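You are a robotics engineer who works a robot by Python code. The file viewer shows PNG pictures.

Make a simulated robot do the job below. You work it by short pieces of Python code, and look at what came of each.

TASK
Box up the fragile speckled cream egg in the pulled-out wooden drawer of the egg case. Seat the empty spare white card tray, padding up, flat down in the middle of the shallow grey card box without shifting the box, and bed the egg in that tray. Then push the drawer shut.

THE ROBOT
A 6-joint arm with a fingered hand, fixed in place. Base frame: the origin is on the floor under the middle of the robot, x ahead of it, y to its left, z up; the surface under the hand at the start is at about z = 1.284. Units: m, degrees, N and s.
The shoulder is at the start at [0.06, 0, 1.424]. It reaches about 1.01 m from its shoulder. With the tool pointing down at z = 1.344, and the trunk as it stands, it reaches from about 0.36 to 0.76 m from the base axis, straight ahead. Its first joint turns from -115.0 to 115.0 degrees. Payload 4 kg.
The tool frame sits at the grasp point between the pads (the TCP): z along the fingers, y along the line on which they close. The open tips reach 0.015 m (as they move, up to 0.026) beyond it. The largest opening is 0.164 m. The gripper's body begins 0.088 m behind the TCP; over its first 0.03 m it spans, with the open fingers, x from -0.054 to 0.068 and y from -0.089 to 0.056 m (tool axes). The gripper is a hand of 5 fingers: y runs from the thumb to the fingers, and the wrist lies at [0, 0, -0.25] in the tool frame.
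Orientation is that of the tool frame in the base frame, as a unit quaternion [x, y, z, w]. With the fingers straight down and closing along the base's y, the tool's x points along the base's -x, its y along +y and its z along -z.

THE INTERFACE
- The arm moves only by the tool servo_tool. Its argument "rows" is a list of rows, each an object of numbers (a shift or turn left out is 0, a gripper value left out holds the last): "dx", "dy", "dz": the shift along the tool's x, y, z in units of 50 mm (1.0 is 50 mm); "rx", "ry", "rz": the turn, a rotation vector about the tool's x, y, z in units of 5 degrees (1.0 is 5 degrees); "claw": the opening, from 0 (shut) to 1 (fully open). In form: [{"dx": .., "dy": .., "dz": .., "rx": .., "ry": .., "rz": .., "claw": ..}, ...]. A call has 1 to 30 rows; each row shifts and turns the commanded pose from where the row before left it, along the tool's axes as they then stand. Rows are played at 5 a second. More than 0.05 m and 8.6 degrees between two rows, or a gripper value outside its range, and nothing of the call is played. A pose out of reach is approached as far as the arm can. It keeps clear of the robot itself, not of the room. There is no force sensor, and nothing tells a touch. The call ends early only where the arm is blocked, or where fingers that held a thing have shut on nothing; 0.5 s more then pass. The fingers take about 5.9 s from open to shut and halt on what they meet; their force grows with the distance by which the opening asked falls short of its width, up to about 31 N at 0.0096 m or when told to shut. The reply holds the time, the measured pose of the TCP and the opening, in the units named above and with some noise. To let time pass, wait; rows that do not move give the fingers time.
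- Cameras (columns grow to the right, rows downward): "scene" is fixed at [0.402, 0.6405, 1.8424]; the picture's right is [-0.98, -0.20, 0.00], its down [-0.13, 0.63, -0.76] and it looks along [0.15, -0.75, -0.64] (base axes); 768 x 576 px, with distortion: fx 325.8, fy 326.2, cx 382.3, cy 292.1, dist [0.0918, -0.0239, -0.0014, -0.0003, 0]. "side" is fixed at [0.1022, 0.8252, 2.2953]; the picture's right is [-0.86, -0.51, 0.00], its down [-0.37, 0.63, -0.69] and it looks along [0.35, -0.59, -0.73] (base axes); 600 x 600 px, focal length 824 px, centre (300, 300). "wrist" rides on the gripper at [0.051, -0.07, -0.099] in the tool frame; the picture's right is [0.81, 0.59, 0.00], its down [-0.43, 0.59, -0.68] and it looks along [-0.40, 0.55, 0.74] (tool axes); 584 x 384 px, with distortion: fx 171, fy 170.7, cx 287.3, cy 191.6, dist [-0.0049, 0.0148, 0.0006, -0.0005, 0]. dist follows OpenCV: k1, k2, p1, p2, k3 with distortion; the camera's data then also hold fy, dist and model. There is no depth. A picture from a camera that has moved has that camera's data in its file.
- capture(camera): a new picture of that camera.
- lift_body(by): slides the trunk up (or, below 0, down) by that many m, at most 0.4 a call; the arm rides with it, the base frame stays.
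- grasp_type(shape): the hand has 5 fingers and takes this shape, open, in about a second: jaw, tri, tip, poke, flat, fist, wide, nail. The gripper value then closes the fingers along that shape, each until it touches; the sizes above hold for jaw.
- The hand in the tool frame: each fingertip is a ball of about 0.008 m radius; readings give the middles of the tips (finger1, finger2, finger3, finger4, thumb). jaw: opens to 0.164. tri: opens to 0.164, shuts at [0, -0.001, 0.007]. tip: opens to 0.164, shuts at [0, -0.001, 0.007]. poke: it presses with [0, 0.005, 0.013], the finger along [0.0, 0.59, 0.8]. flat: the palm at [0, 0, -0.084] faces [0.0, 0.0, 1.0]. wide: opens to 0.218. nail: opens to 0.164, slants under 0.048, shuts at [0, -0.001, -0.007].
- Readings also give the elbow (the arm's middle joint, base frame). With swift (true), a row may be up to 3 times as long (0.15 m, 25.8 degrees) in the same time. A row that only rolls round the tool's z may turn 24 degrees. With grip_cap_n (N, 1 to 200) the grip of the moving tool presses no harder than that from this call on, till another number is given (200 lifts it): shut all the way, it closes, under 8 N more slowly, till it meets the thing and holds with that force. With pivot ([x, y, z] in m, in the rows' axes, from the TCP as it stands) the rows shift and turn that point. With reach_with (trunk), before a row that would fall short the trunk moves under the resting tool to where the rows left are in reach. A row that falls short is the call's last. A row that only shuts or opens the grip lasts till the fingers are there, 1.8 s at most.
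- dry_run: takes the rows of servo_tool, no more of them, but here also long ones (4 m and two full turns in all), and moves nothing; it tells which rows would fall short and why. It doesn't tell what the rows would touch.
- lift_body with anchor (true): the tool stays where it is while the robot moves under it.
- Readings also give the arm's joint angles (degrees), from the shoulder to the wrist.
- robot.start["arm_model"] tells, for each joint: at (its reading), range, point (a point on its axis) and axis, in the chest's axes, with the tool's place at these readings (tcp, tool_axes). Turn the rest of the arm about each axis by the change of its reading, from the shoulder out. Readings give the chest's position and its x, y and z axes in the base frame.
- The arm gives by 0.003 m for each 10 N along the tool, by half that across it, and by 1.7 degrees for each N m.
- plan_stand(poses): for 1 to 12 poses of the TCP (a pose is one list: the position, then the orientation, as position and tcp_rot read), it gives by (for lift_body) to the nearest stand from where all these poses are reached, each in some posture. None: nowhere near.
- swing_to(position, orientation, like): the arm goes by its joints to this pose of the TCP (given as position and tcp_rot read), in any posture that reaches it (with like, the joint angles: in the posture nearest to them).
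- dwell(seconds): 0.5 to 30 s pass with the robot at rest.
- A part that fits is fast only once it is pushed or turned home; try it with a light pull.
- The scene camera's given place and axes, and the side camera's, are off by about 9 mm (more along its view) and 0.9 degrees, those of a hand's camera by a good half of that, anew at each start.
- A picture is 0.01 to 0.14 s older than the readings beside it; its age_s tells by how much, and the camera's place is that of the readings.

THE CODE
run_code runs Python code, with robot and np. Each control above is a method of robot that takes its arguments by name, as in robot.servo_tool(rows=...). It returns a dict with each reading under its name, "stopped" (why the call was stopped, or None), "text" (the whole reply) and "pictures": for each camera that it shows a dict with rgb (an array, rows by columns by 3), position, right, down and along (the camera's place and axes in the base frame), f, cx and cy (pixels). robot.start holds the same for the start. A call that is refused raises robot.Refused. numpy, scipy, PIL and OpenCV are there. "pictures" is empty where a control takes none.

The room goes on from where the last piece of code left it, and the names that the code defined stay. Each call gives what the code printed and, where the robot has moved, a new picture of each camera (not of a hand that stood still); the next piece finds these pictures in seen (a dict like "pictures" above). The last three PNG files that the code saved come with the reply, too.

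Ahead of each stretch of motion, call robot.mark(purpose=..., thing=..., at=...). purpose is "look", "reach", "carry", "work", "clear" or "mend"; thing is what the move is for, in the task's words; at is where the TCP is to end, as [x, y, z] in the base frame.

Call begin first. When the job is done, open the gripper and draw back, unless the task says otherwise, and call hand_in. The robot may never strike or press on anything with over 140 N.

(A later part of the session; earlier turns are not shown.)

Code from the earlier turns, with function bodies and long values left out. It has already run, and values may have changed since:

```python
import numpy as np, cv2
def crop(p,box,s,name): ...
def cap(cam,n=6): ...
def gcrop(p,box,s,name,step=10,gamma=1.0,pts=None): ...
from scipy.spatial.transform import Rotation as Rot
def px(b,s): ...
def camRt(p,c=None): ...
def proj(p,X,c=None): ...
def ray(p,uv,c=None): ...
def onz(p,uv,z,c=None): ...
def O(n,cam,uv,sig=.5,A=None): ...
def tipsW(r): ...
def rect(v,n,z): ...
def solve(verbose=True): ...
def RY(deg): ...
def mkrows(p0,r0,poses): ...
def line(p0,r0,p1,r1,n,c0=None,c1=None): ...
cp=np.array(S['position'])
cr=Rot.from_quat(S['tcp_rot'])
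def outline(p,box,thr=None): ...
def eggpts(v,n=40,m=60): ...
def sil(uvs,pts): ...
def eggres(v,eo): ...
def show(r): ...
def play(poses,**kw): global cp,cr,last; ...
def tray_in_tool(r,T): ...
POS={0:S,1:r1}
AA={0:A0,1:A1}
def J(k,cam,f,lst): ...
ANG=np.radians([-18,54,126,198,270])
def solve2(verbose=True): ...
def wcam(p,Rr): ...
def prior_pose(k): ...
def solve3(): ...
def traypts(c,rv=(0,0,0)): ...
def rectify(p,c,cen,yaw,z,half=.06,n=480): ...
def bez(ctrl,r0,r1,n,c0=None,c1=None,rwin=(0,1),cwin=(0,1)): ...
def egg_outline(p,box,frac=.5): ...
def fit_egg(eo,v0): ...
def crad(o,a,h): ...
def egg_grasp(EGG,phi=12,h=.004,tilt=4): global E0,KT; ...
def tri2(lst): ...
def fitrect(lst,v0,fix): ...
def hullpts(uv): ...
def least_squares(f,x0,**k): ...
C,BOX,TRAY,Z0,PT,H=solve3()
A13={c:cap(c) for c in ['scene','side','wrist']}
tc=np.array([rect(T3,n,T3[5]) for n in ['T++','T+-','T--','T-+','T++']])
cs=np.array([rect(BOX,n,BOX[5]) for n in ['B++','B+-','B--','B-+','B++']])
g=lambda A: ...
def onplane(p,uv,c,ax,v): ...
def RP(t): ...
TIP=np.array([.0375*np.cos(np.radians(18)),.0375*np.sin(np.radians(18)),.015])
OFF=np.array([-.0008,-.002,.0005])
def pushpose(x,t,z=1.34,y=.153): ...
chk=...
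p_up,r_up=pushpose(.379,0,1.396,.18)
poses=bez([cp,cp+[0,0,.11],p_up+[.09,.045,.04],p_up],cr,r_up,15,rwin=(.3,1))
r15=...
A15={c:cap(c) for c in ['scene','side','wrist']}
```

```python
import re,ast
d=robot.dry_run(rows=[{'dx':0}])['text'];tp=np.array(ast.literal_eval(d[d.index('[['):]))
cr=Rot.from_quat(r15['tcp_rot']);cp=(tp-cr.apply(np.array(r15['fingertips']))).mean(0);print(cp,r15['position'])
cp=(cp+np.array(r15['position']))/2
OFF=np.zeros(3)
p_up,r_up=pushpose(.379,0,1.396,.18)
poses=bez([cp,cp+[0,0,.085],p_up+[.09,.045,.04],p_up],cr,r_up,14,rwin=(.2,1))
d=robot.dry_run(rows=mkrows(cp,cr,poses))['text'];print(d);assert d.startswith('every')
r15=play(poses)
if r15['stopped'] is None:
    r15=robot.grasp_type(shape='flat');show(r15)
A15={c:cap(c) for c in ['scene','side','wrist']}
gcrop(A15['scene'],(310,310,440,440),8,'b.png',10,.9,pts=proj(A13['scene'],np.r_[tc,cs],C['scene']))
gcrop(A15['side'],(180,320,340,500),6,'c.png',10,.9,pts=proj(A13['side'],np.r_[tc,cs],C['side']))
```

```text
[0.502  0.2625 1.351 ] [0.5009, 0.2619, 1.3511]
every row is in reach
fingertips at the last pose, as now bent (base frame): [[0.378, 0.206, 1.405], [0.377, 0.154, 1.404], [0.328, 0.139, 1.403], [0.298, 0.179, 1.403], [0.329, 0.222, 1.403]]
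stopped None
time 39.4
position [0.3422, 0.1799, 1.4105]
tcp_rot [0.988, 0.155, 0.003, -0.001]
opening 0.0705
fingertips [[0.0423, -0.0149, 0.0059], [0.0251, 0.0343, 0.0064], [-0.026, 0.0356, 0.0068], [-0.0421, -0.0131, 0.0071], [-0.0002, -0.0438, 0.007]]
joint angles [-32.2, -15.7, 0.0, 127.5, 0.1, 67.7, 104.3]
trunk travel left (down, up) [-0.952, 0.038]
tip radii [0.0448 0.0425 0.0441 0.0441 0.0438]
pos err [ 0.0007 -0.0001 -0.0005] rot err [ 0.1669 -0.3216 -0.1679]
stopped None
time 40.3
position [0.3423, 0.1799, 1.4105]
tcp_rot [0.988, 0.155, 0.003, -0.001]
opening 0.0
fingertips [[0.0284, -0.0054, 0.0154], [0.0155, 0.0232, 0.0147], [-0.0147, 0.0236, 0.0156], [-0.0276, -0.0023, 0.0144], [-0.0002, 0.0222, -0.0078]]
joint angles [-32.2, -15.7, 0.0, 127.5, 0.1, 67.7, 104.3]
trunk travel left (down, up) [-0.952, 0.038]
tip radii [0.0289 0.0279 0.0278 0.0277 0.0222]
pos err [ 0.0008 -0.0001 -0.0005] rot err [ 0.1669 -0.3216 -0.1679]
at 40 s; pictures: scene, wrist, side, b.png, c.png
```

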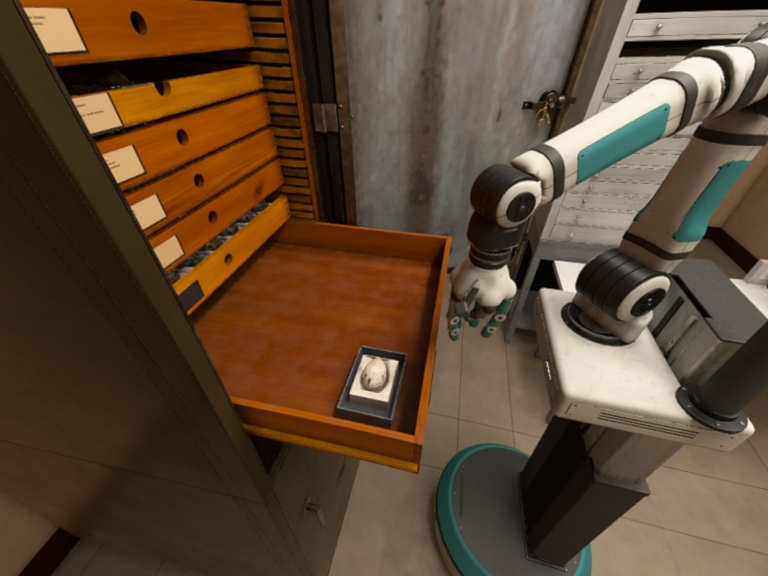

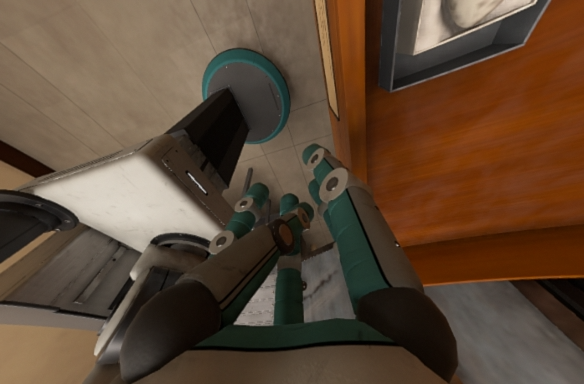

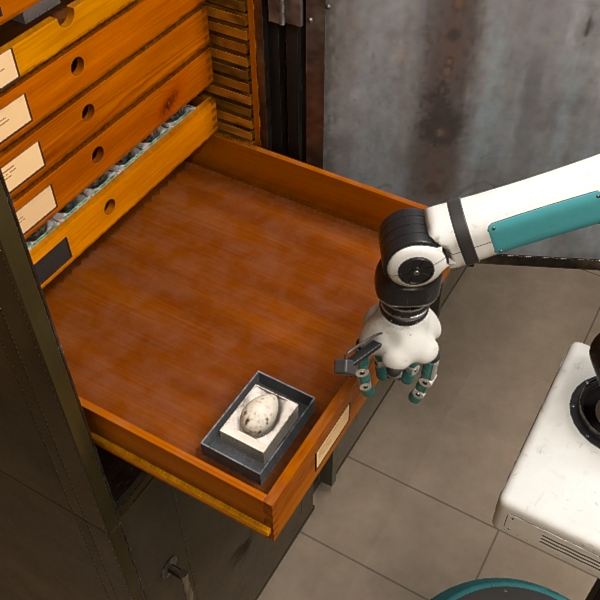

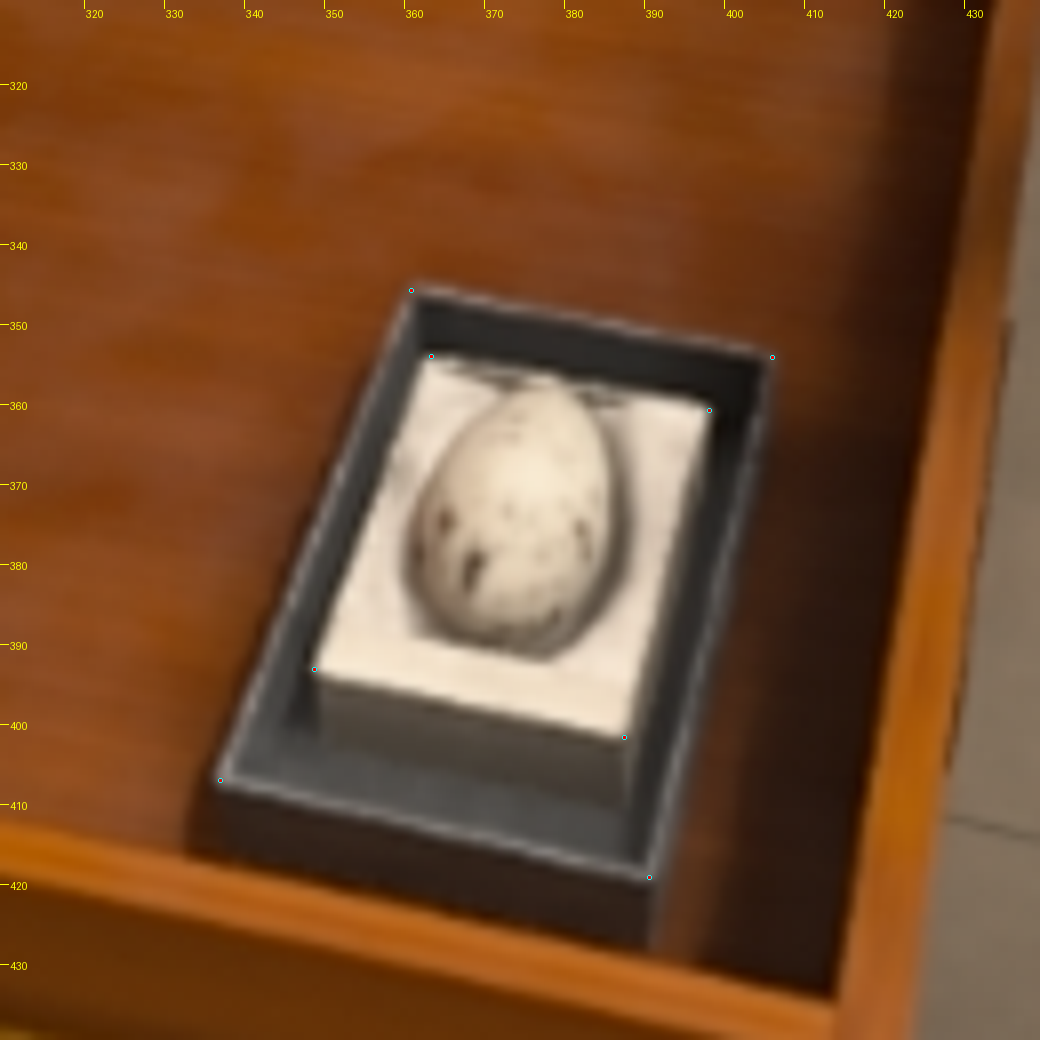

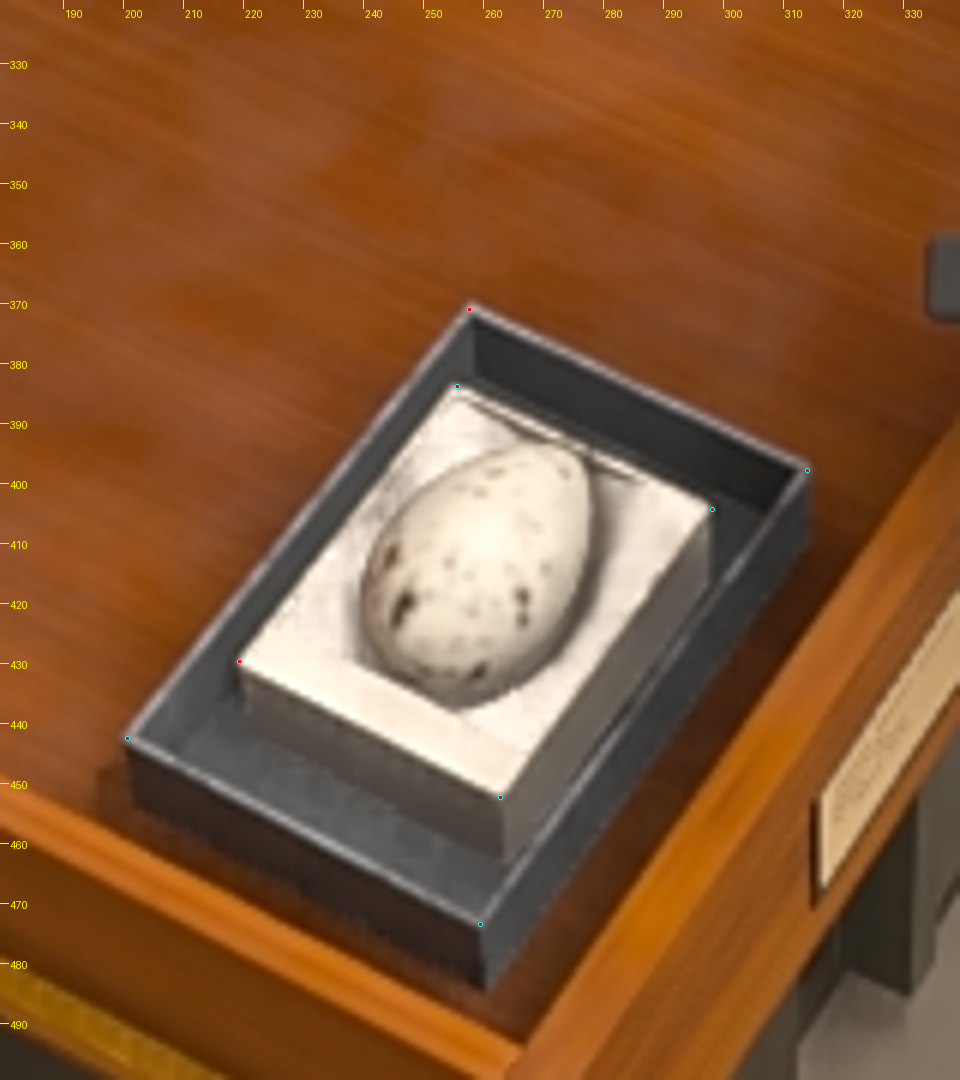

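```python
TIP=np.array([.022,.009,.015])
from scipy.interpolate import PchipInterpolator
tilt=PchipInterpolator([.36,.372,.39,.42,.47,.55,.65,.75,.83,.95],[0,1,4,9,15,24,32,38,40,40])
def PP_(x): return pushpose(x,float(tilt(x)),1.34,.15)+(None,)
p1,r1_,_=PP_(.38)
down=bez([cp,cp+[0,-.01,-.03],p1+[-.012,0,0],p1],cr,r1_,7,rwin=(.5,1))
ss=lambda t:t*t*(3-2*t)
push1=[PP_(.38+(.46-.38)*ss(i/10)**1.25) for i in range(1,11)]
push2=[PP_(.46+(.865-.46)*ss(i/26)) for i in range(1,27)]
d=robot.dry_run(rows=mkrows(cp,cr,down+push1+push2[2::3]+[PP_(.91)]))['text'];print(d);assert d.startswith('every')
r16=play(down)
if r16['stopped'] is None:
    robot.mark(purpose='work',thing='pulled-out wooden drawer',at=[float(v) for v in PP_(.894)[0]])
    r16=play(push1)
print(tipsW(r16))
A16={c:cap(c,4) for c in ['scene','side']}
sh=np.array([.069,0,0])
gcrop(A16['side'],(130,240,440,540),4,'c.png',20,.9,pts=proj(A16['side'],np.r_[tc,cs,[PT['Dtop+'],PT['Dbot+']]]+sh,C['side']))
```

```text
every row is in reach
fingertips at the last pose, as now bent (base frame): [[0.913, 0.166, 1.341], [0.91, 0.135, 1.34], [0.889, 0.126, 1.321], [0.872, 0.146, 1.308], [0.884, 0.13, 1.348]]
stopped None
time 42.4
position [0.356, 0.152, 1.3527]
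tcp_rot [0.987, 0.157, 0.019, 0.002]
opening 0.0
fingertips [[0.0248, -0.0046, 0.0164], [0.0141, 0.0208, 0.0166], [-0.0127, 0.0221, 0.0154], [-0.027, -0.0017, 0.0164], [0.0001, 0.0266, -0.0099]]
joint angles [-27.7, -13.6, 0.0, 134.3, -1.0, 57.2, 100.1]
trunk travel left (down, up) [-0.952, 0.038]
tip radii [0.0252 0.0251 0.0255 0.0271 0.0266]
pos err [ 0.0003  0.0002 -0.0014] rot err [0.1128 0.0029 0.0785]
stopped None
time 44.8
position [0.4323, 0.1524, 1.3465]
tcp_rot [0.98, 0.156, 0.12, 0.018]
opening 0.158
fingertips [[0.0238, -0.0026, 0.0149], [0.0141, 0.0208, 0.0166], [-0.012, 0.0228, 0.0147], [-0.027, -0.0017, 0.0164], [0.0001, 0.0266, -0.0099]]
joint angles [-25.5, -8.4, 0.0, 131.7, -8.4, 44.3, 102.8]
trunk travel left (down, up) [-0.952, 0.038]
tip radii [0.0239 0.0251 0.0258 0.0271 0.0266]
pos err [-0.0011  0.0006 -0.0024] rot err [ 0.1024 -0.0852  0.1018]
[[0.4571 0.1623 1.3373]
 [0.4556 0.137  1.3351]
 [0.4316 0.127  1.3311]
 [0.4108 0.1457 1.3243]
 [0.438  0.1271 1.3581]]
at 45 s; pictures: scene, wrist, side, c.png
```

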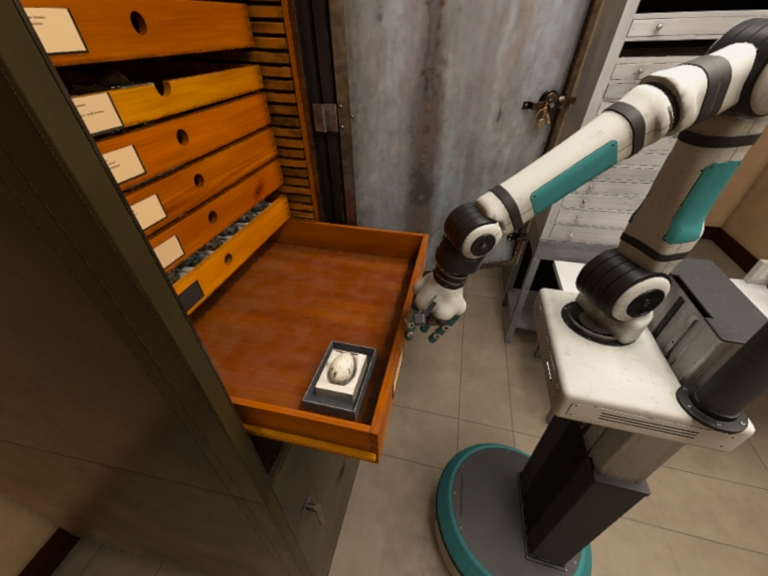

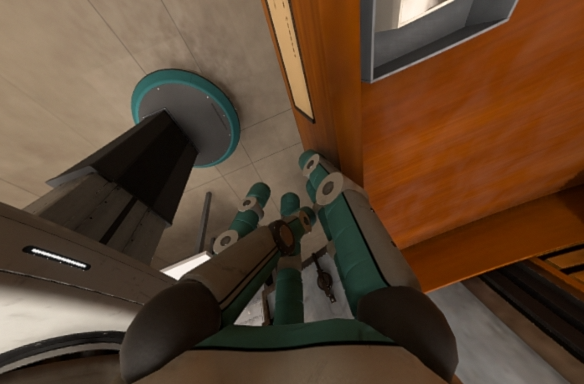

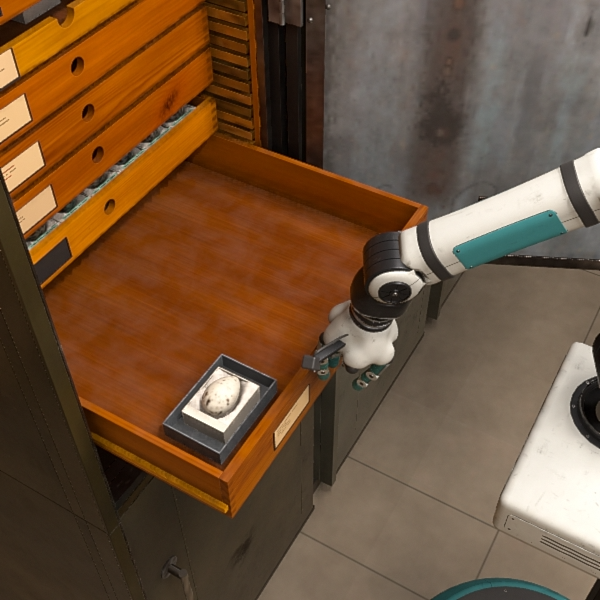

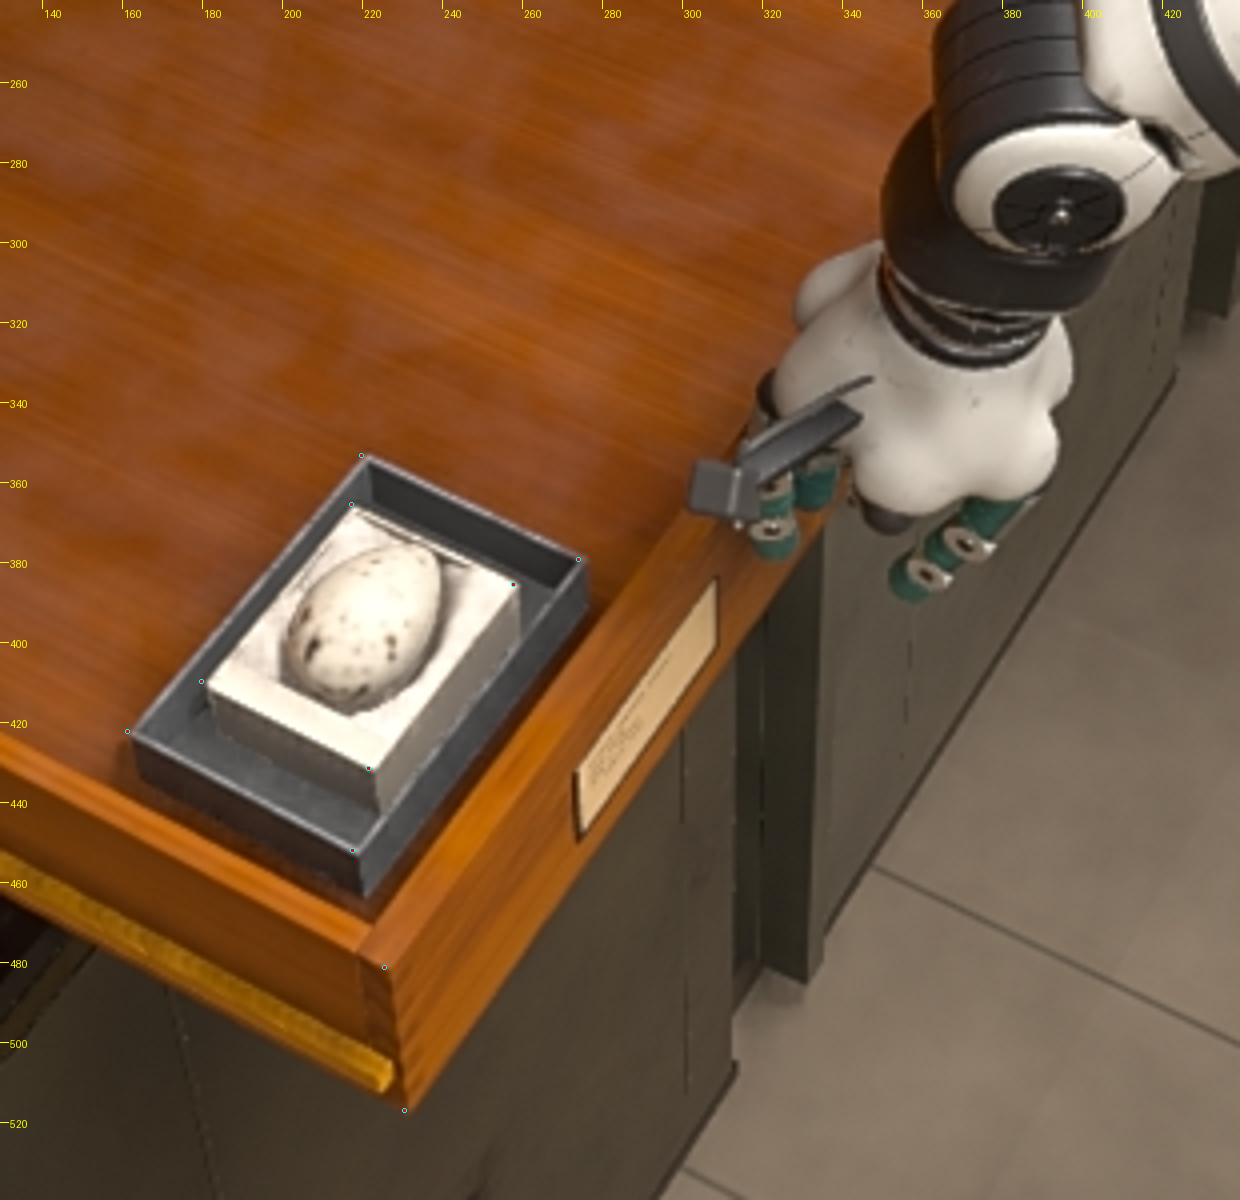

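```python
r17=play(push2)
print(tipsW(r17))
A17={c:cap(c) for c in ['scene','side','wrist']}
def frontpts(x): return np.array([[x,y,z] for y in np.linspace(-.218,.399,14) for z in (1.371,1.2778)])
gcrop(A17['side'],(0,60,300,400),4,'c.png',20,.7,pts=proj(A17['side'],frontpts(.873),C['side']))
gcrop(A17['scene'],(150,180,350,380),5,'b.png',20,.7,pts=proj(A17['scene'],frontpts(.873),C['scene']))
```

```text
stopped None
time 50.5
position [0.8371, 0.1518, 1.3343]
tcp_rot [0.928, 0.148, 0.337, 0.052]
opening 0.0
fingertips [[0.0268, -0.0031, 0.0165], [0.0151, 0.0215, 0.0141], [-0.012, 0.0228, 0.0147], [-0.027, -0.0017, 0.0164], [0.0001, 0.0266, -0.0099]]
joint angles [-13.6, 39.3, 0.0, 77.1, -19.5, 25.8, 100.0]
trunk travel left (down, up) [-0.952, 0.038]
tip radii [0.027  0.0263 0.0258 0.0271 0.0266]
pos err [-0.0001  0.     -0.002 ] rot err [0.1069 0.1128 0.1617]
[[0.8665 0.1631 1.3374]
 [0.8623 0.1361 1.3369]
 [0.8432 0.1265 1.3202]
 [0.8275 0.1451 1.3049]
 [0.8372 0.1265 1.3472]]
at 50 s; pictures: scene, wrist, side, c.png, b.png
```

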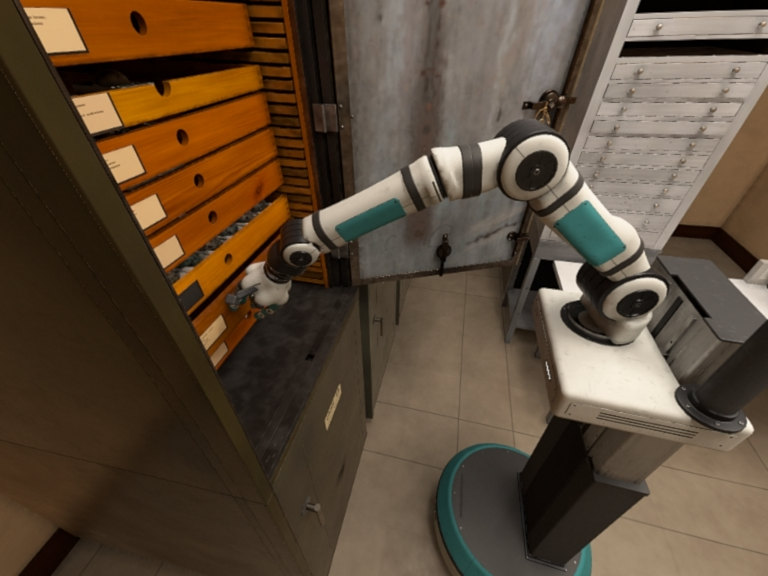

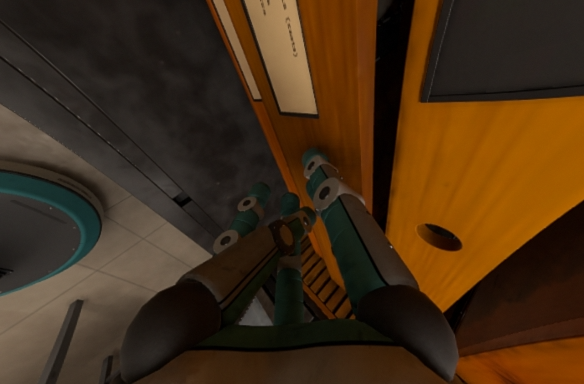

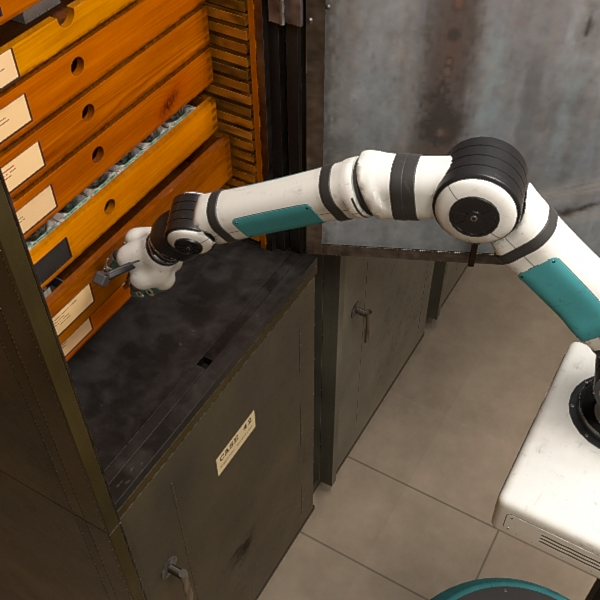

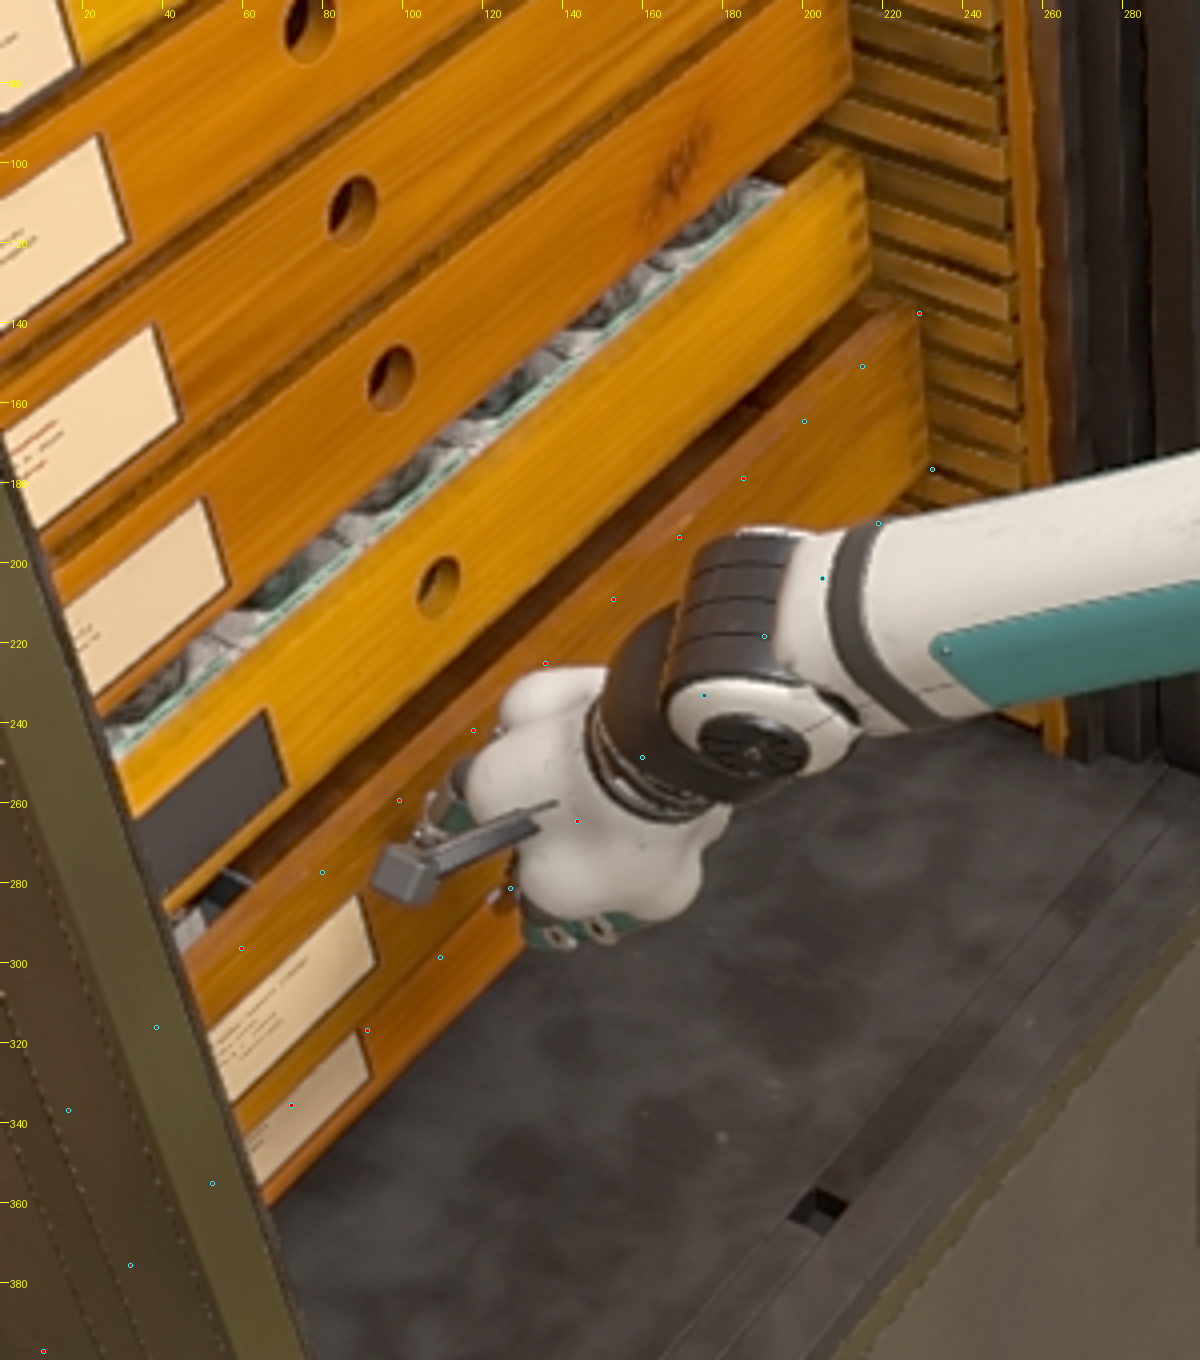

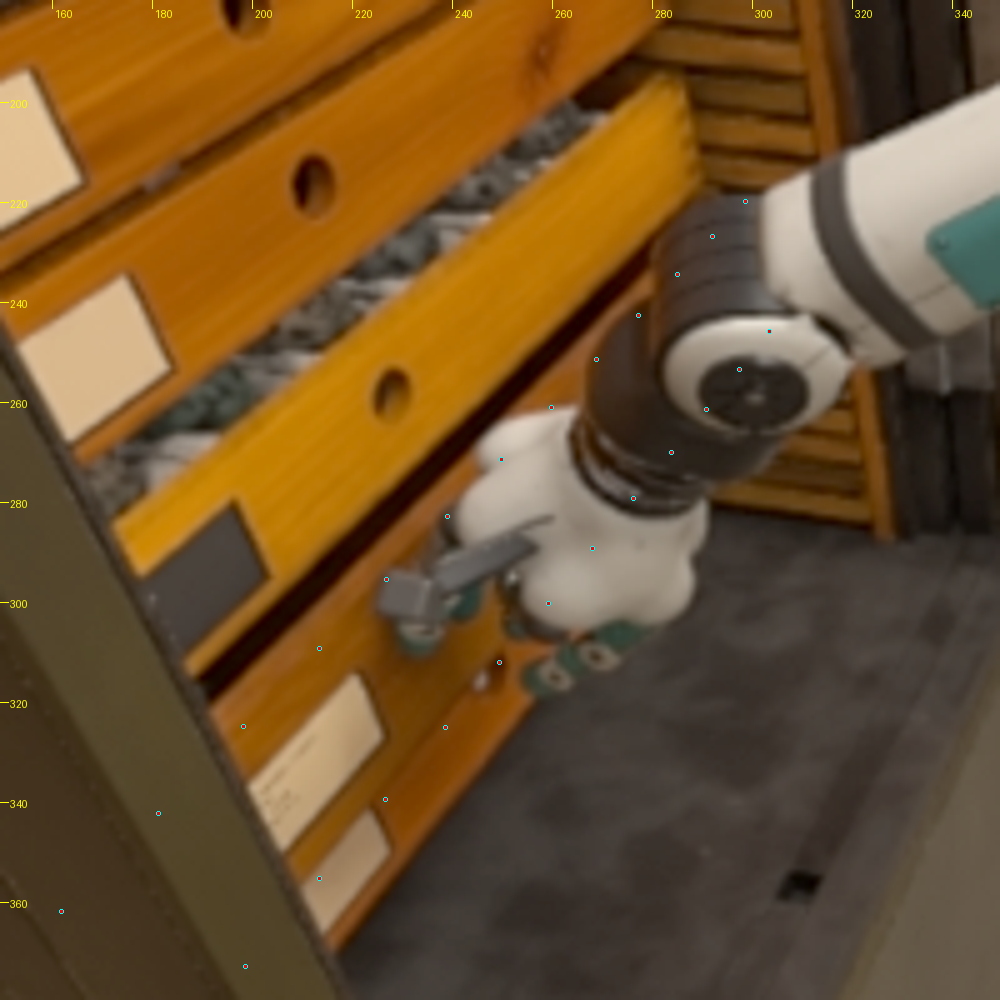

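```python
r18=play([PP_(x) for x in [.868,.874,.880,.885,.8885,.891,.893,.895]])
print(tipsW(r18))
A18={c:cap(c) for c in ['scene','side','wrist']}
gcrop(A18['side'],(0,60,300,400),4,'c.png',20,.7,pts=proj(A17['side'],frontpts(.901),C['side']))
POS[18]=r18;AA[18]=A18;h18=prior_pose(18)
fp=np.array([[.901,y,z] for y in np.linspace(.08,.3,12) for z in (1.371,1.2778)])
gcrop(A18['wrist'],(180,0,520,300),4,'a.png',20,.6,pts=proj(wcam(*h18),np.r_[fp,[PT['l4'],PT['h4']]],C['wrist']))
```

```text
stopped None
time 52.6
position [0.8668, 0.152, 1.3381]
tcp_rot [0.928, 0.149, 0.339, 0.051]
opening 0.0
fingertips [[0.0219, -0.004, 0.0155], [0.0136, 0.021, 0.015], [-0.012, 0.0228, 0.0147], [-0.027, -0.0017, 0.0164], [0.0001, 0.0266, -0.0099]]
joint angles [-13.0, 44.1, 0.0, 68.7, -16.6, 28.7, 96.6]
trunk travel left (down, up) [-0.952, 0.038]
tip radii [0.0223 0.025  0.0258 0.0271 0.0266]
pos err [-0.0004  0.0002  0.0018] rot err [ 0.2081 -0.0769  0.3188]
[[0.8917 0.1627 1.3389]
 [0.8914 0.1364 1.3391]
 [0.8731 0.1267 1.3239]
 [0.8573 0.1453 1.3087]
 [0.8669 0.1267 1.3509]]
at 53 s; pictures: scene, wrist, side, c.png, a.png
```

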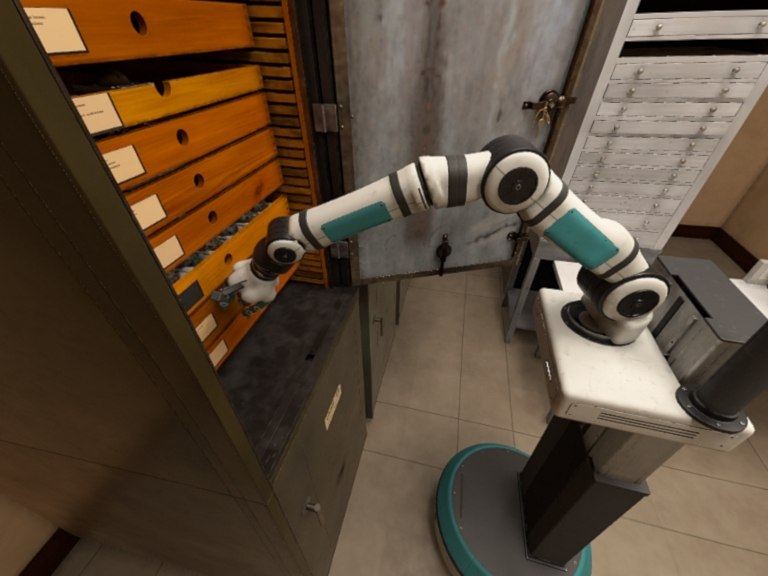

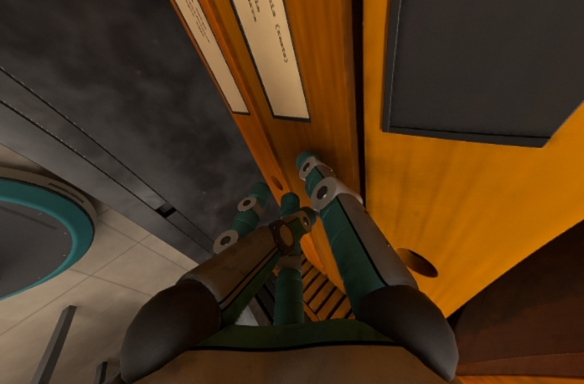

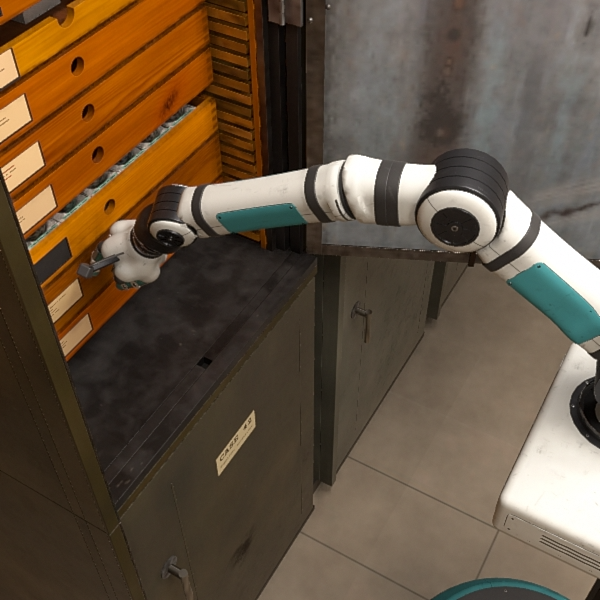

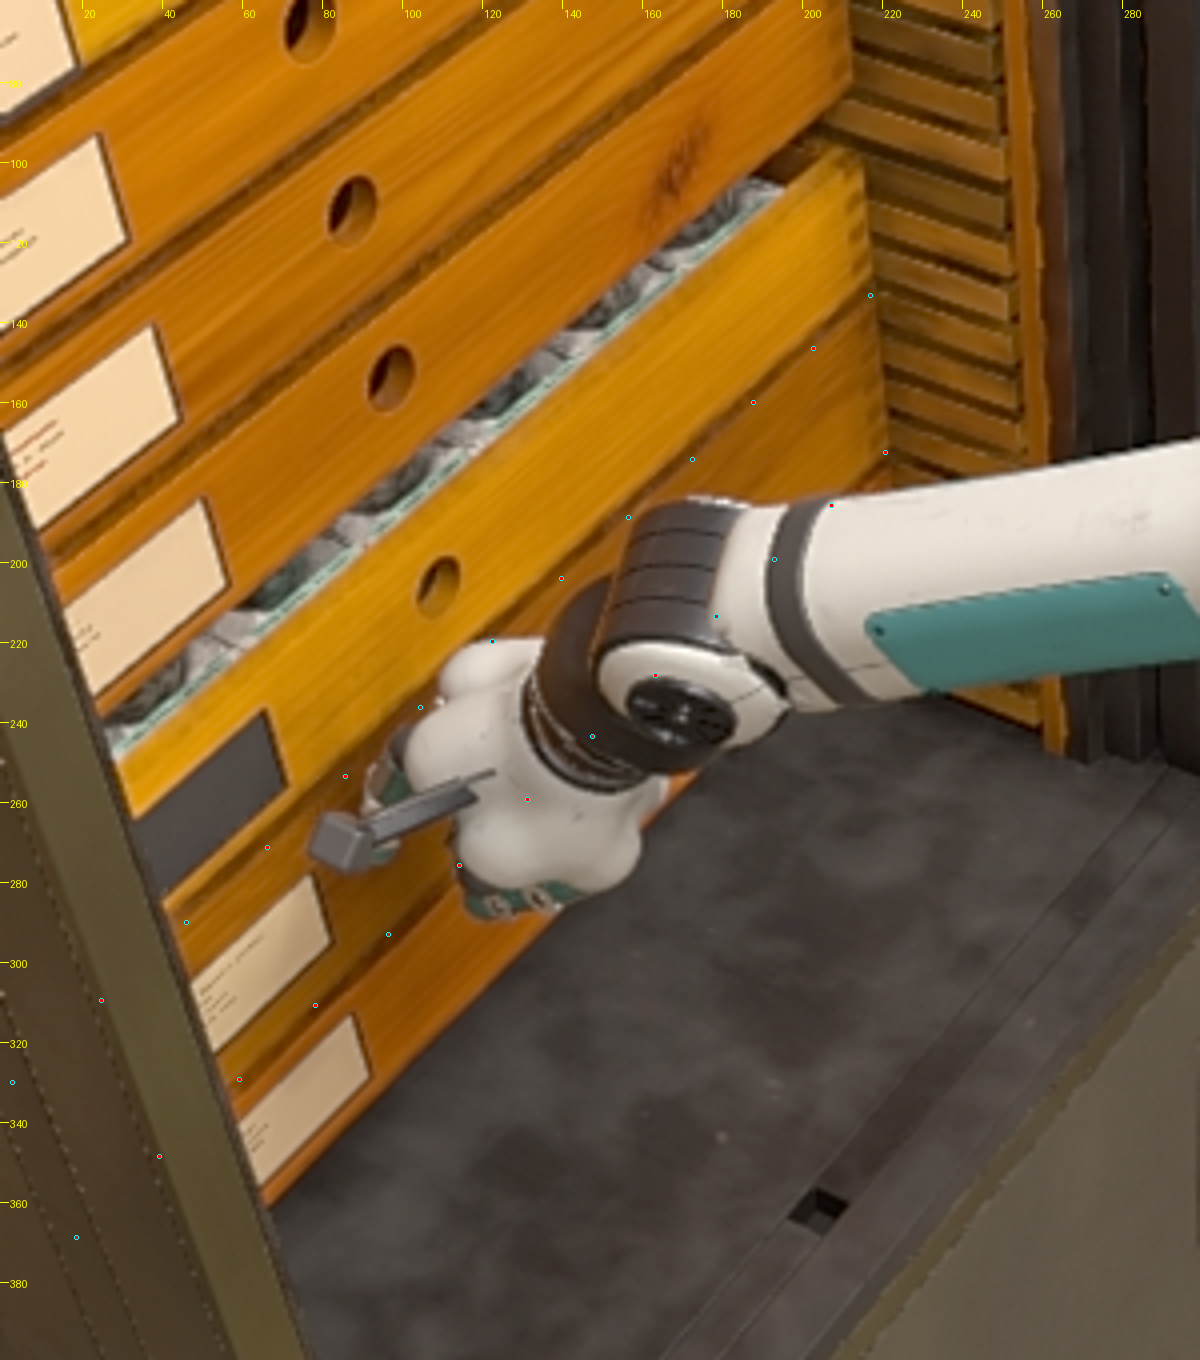

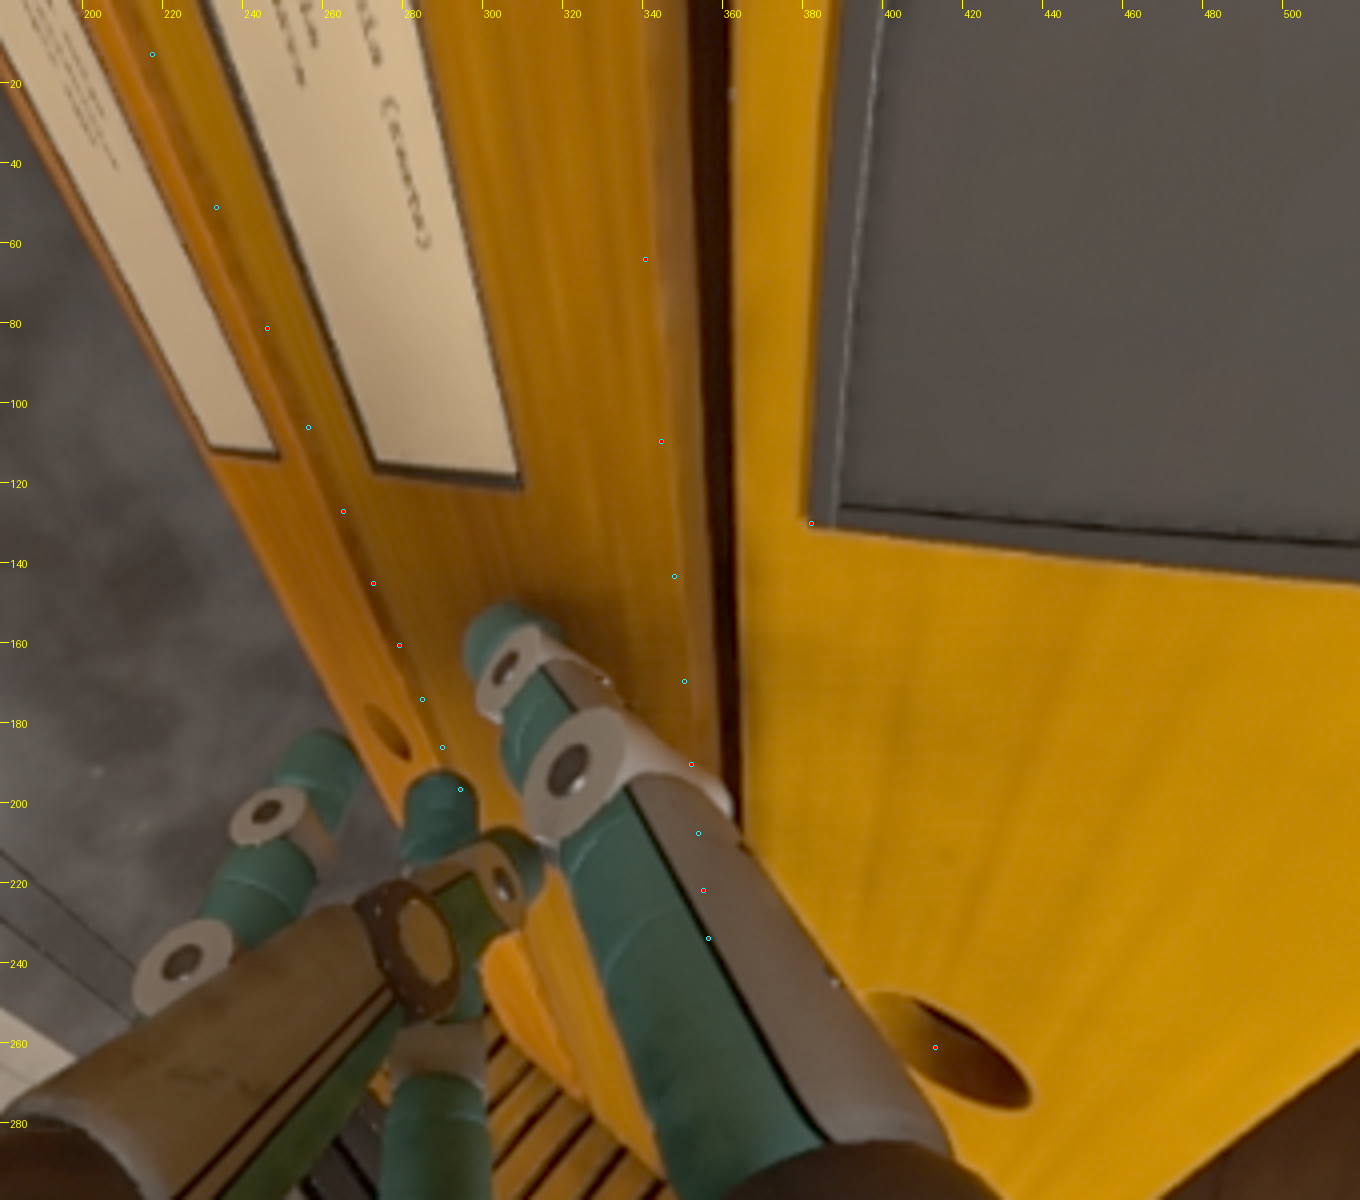

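```python
tg=cp+[-.22,0,.04]
robot.mark(purpose='clear',thing='pulled-out wooden drawer',at=[float(v) for v in tg])
r19=play(line(cp,cr,tg,RP(34),10))
if r19['stopped'] is None:
    r19=robot.grasp_type(shape='jaw');show(r19)
A19={c:cap(c) for c in ['scene','side']}
gcrop(A19['side'],(0,60,300,400),4,'c.png',20,.7,pts=proj(A17['side'],frontpts(.901),C['side']))
gcrop(A19['scene'],(150,180,350,380),5,'b.png',20,.7,pts=proj(A17['scene'],frontpts(.901),C['scene']))
```

```text
stopped None
time 55.1
position [0.6484, 0.1508, 1.3747]
tcp_rot [0.944, 0.148, 0.291, 0.043]
opening 0.0
fingertips [[0.0245, -0.0031, 0.0163], [0.0121, 0.0162, 0.0148], [-0.012, 0.0228, 0.0147], [-0.027, -0.0017, 0.0164], [0.0001, 0.0266, -0.0099]]
joint angles [-18.3, 11.1, 0.0, 110.7, -22.0, 26.9, 107.4]
trunk travel left (down, up) [-0.952, 0.038]
tip radii [0.0247 0.0202 0.0258 0.0271 0.0266]
pos err [ 0.0012 -0.001  -0.0016] rot err [ 0.3846 -0.2202 -0.0617]
stopped None
time 56.0
position [0.6486, 0.1512, 1.3755]
tcp_rot [0.944, 0.148, 0.291, 0.043]
opening 0.1639
fingertips [[0.0814, -0.0257, 0.0093], [0.0509, 0.0704, 0.0078], [-0.0522, 0.0715, 0.0081], [-0.0831, -0.0271, 0.0082], [0.0005, -0.0833, 0.0103]]
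joint angles [-18.3, 11.0, 0.0, 110.8, -22.0, 26.9, 107.4]
trunk travel left (down, up) [-0.952, 0.038]
tip radii [0.0854 0.0869 0.0885 0.0874 0.0833]
pos err [ 0.0014 -0.0006 -0.0008] rot err [ 0.3846 -0.2202 -0.0617]
at 56 s; pictures: scene, wrist, side, c.png, b.png
```

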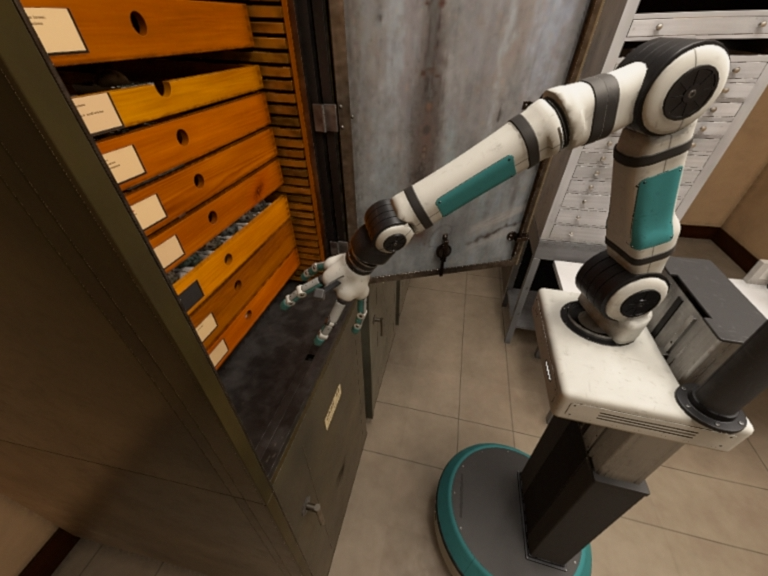

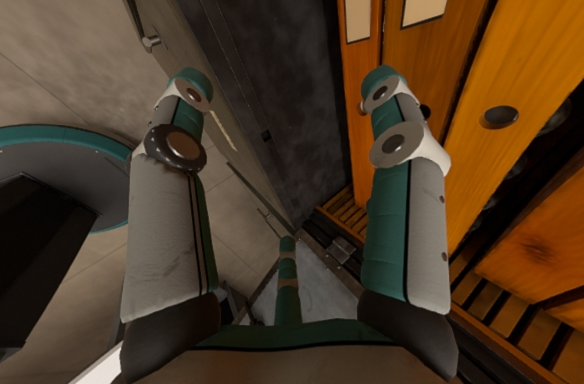

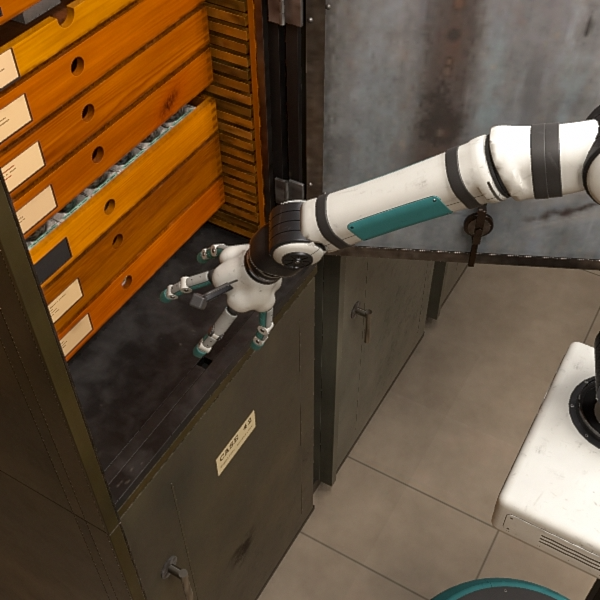

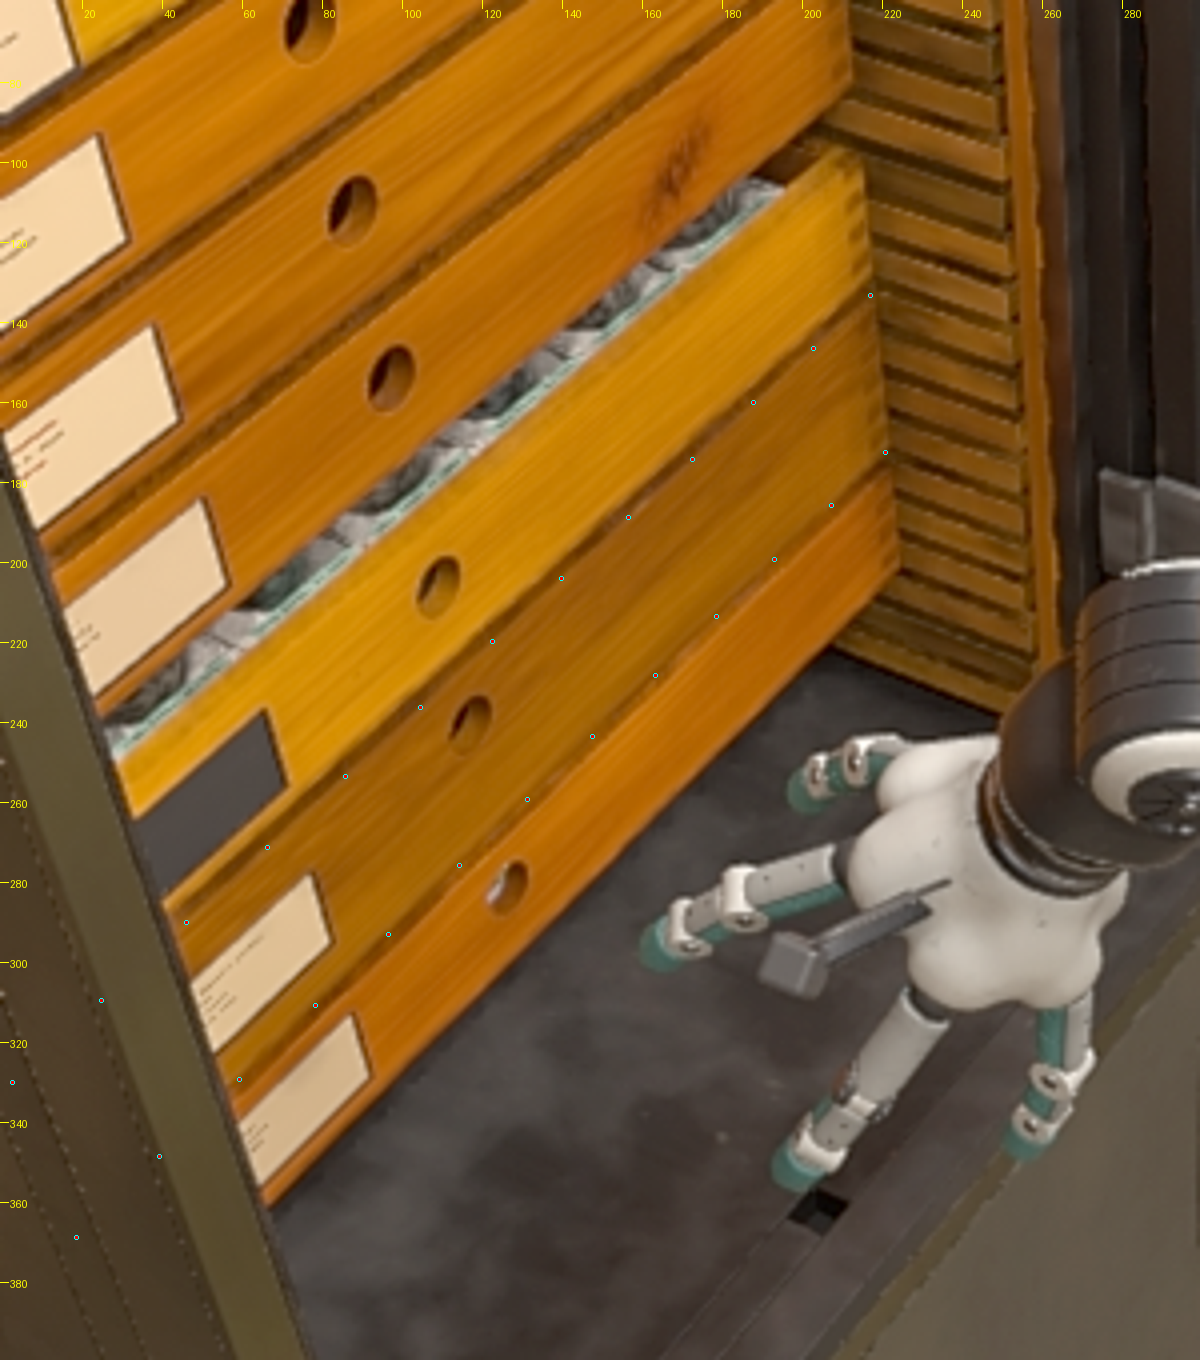

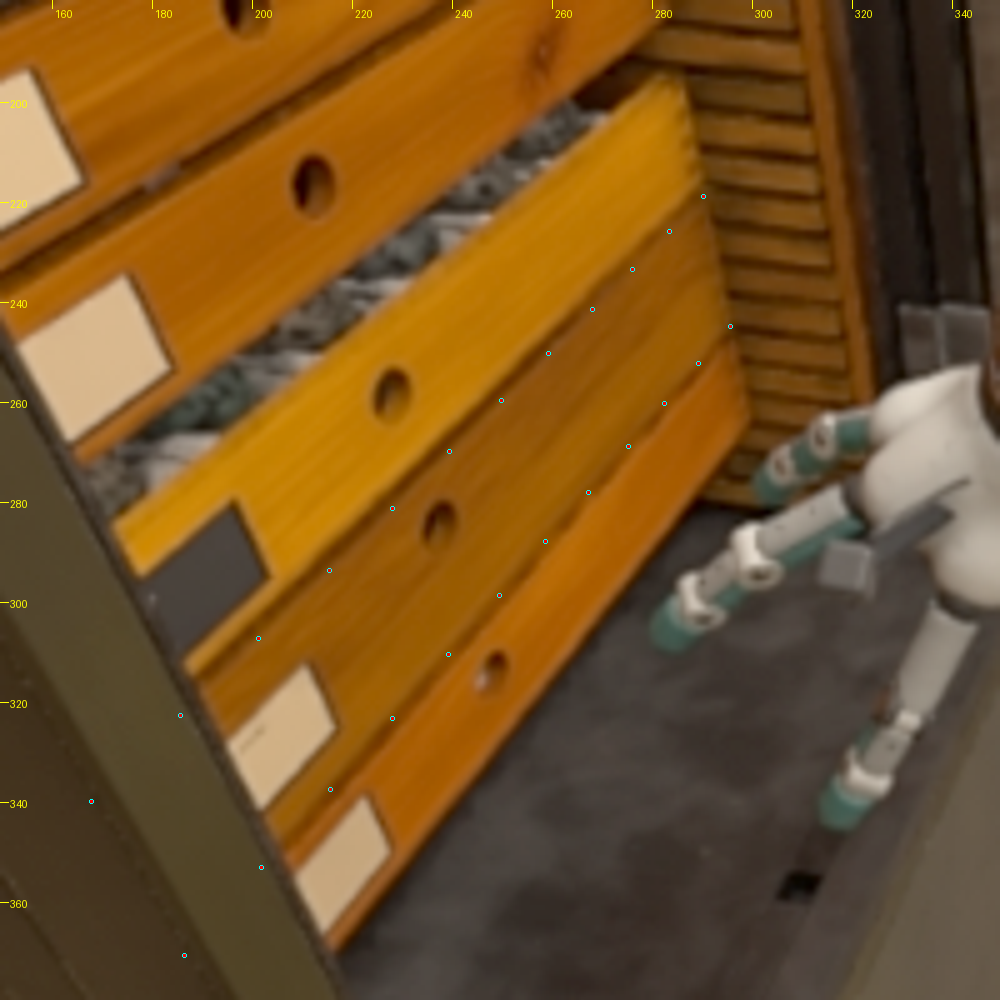

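Request:
hand_in()

```text
Handed in.
```

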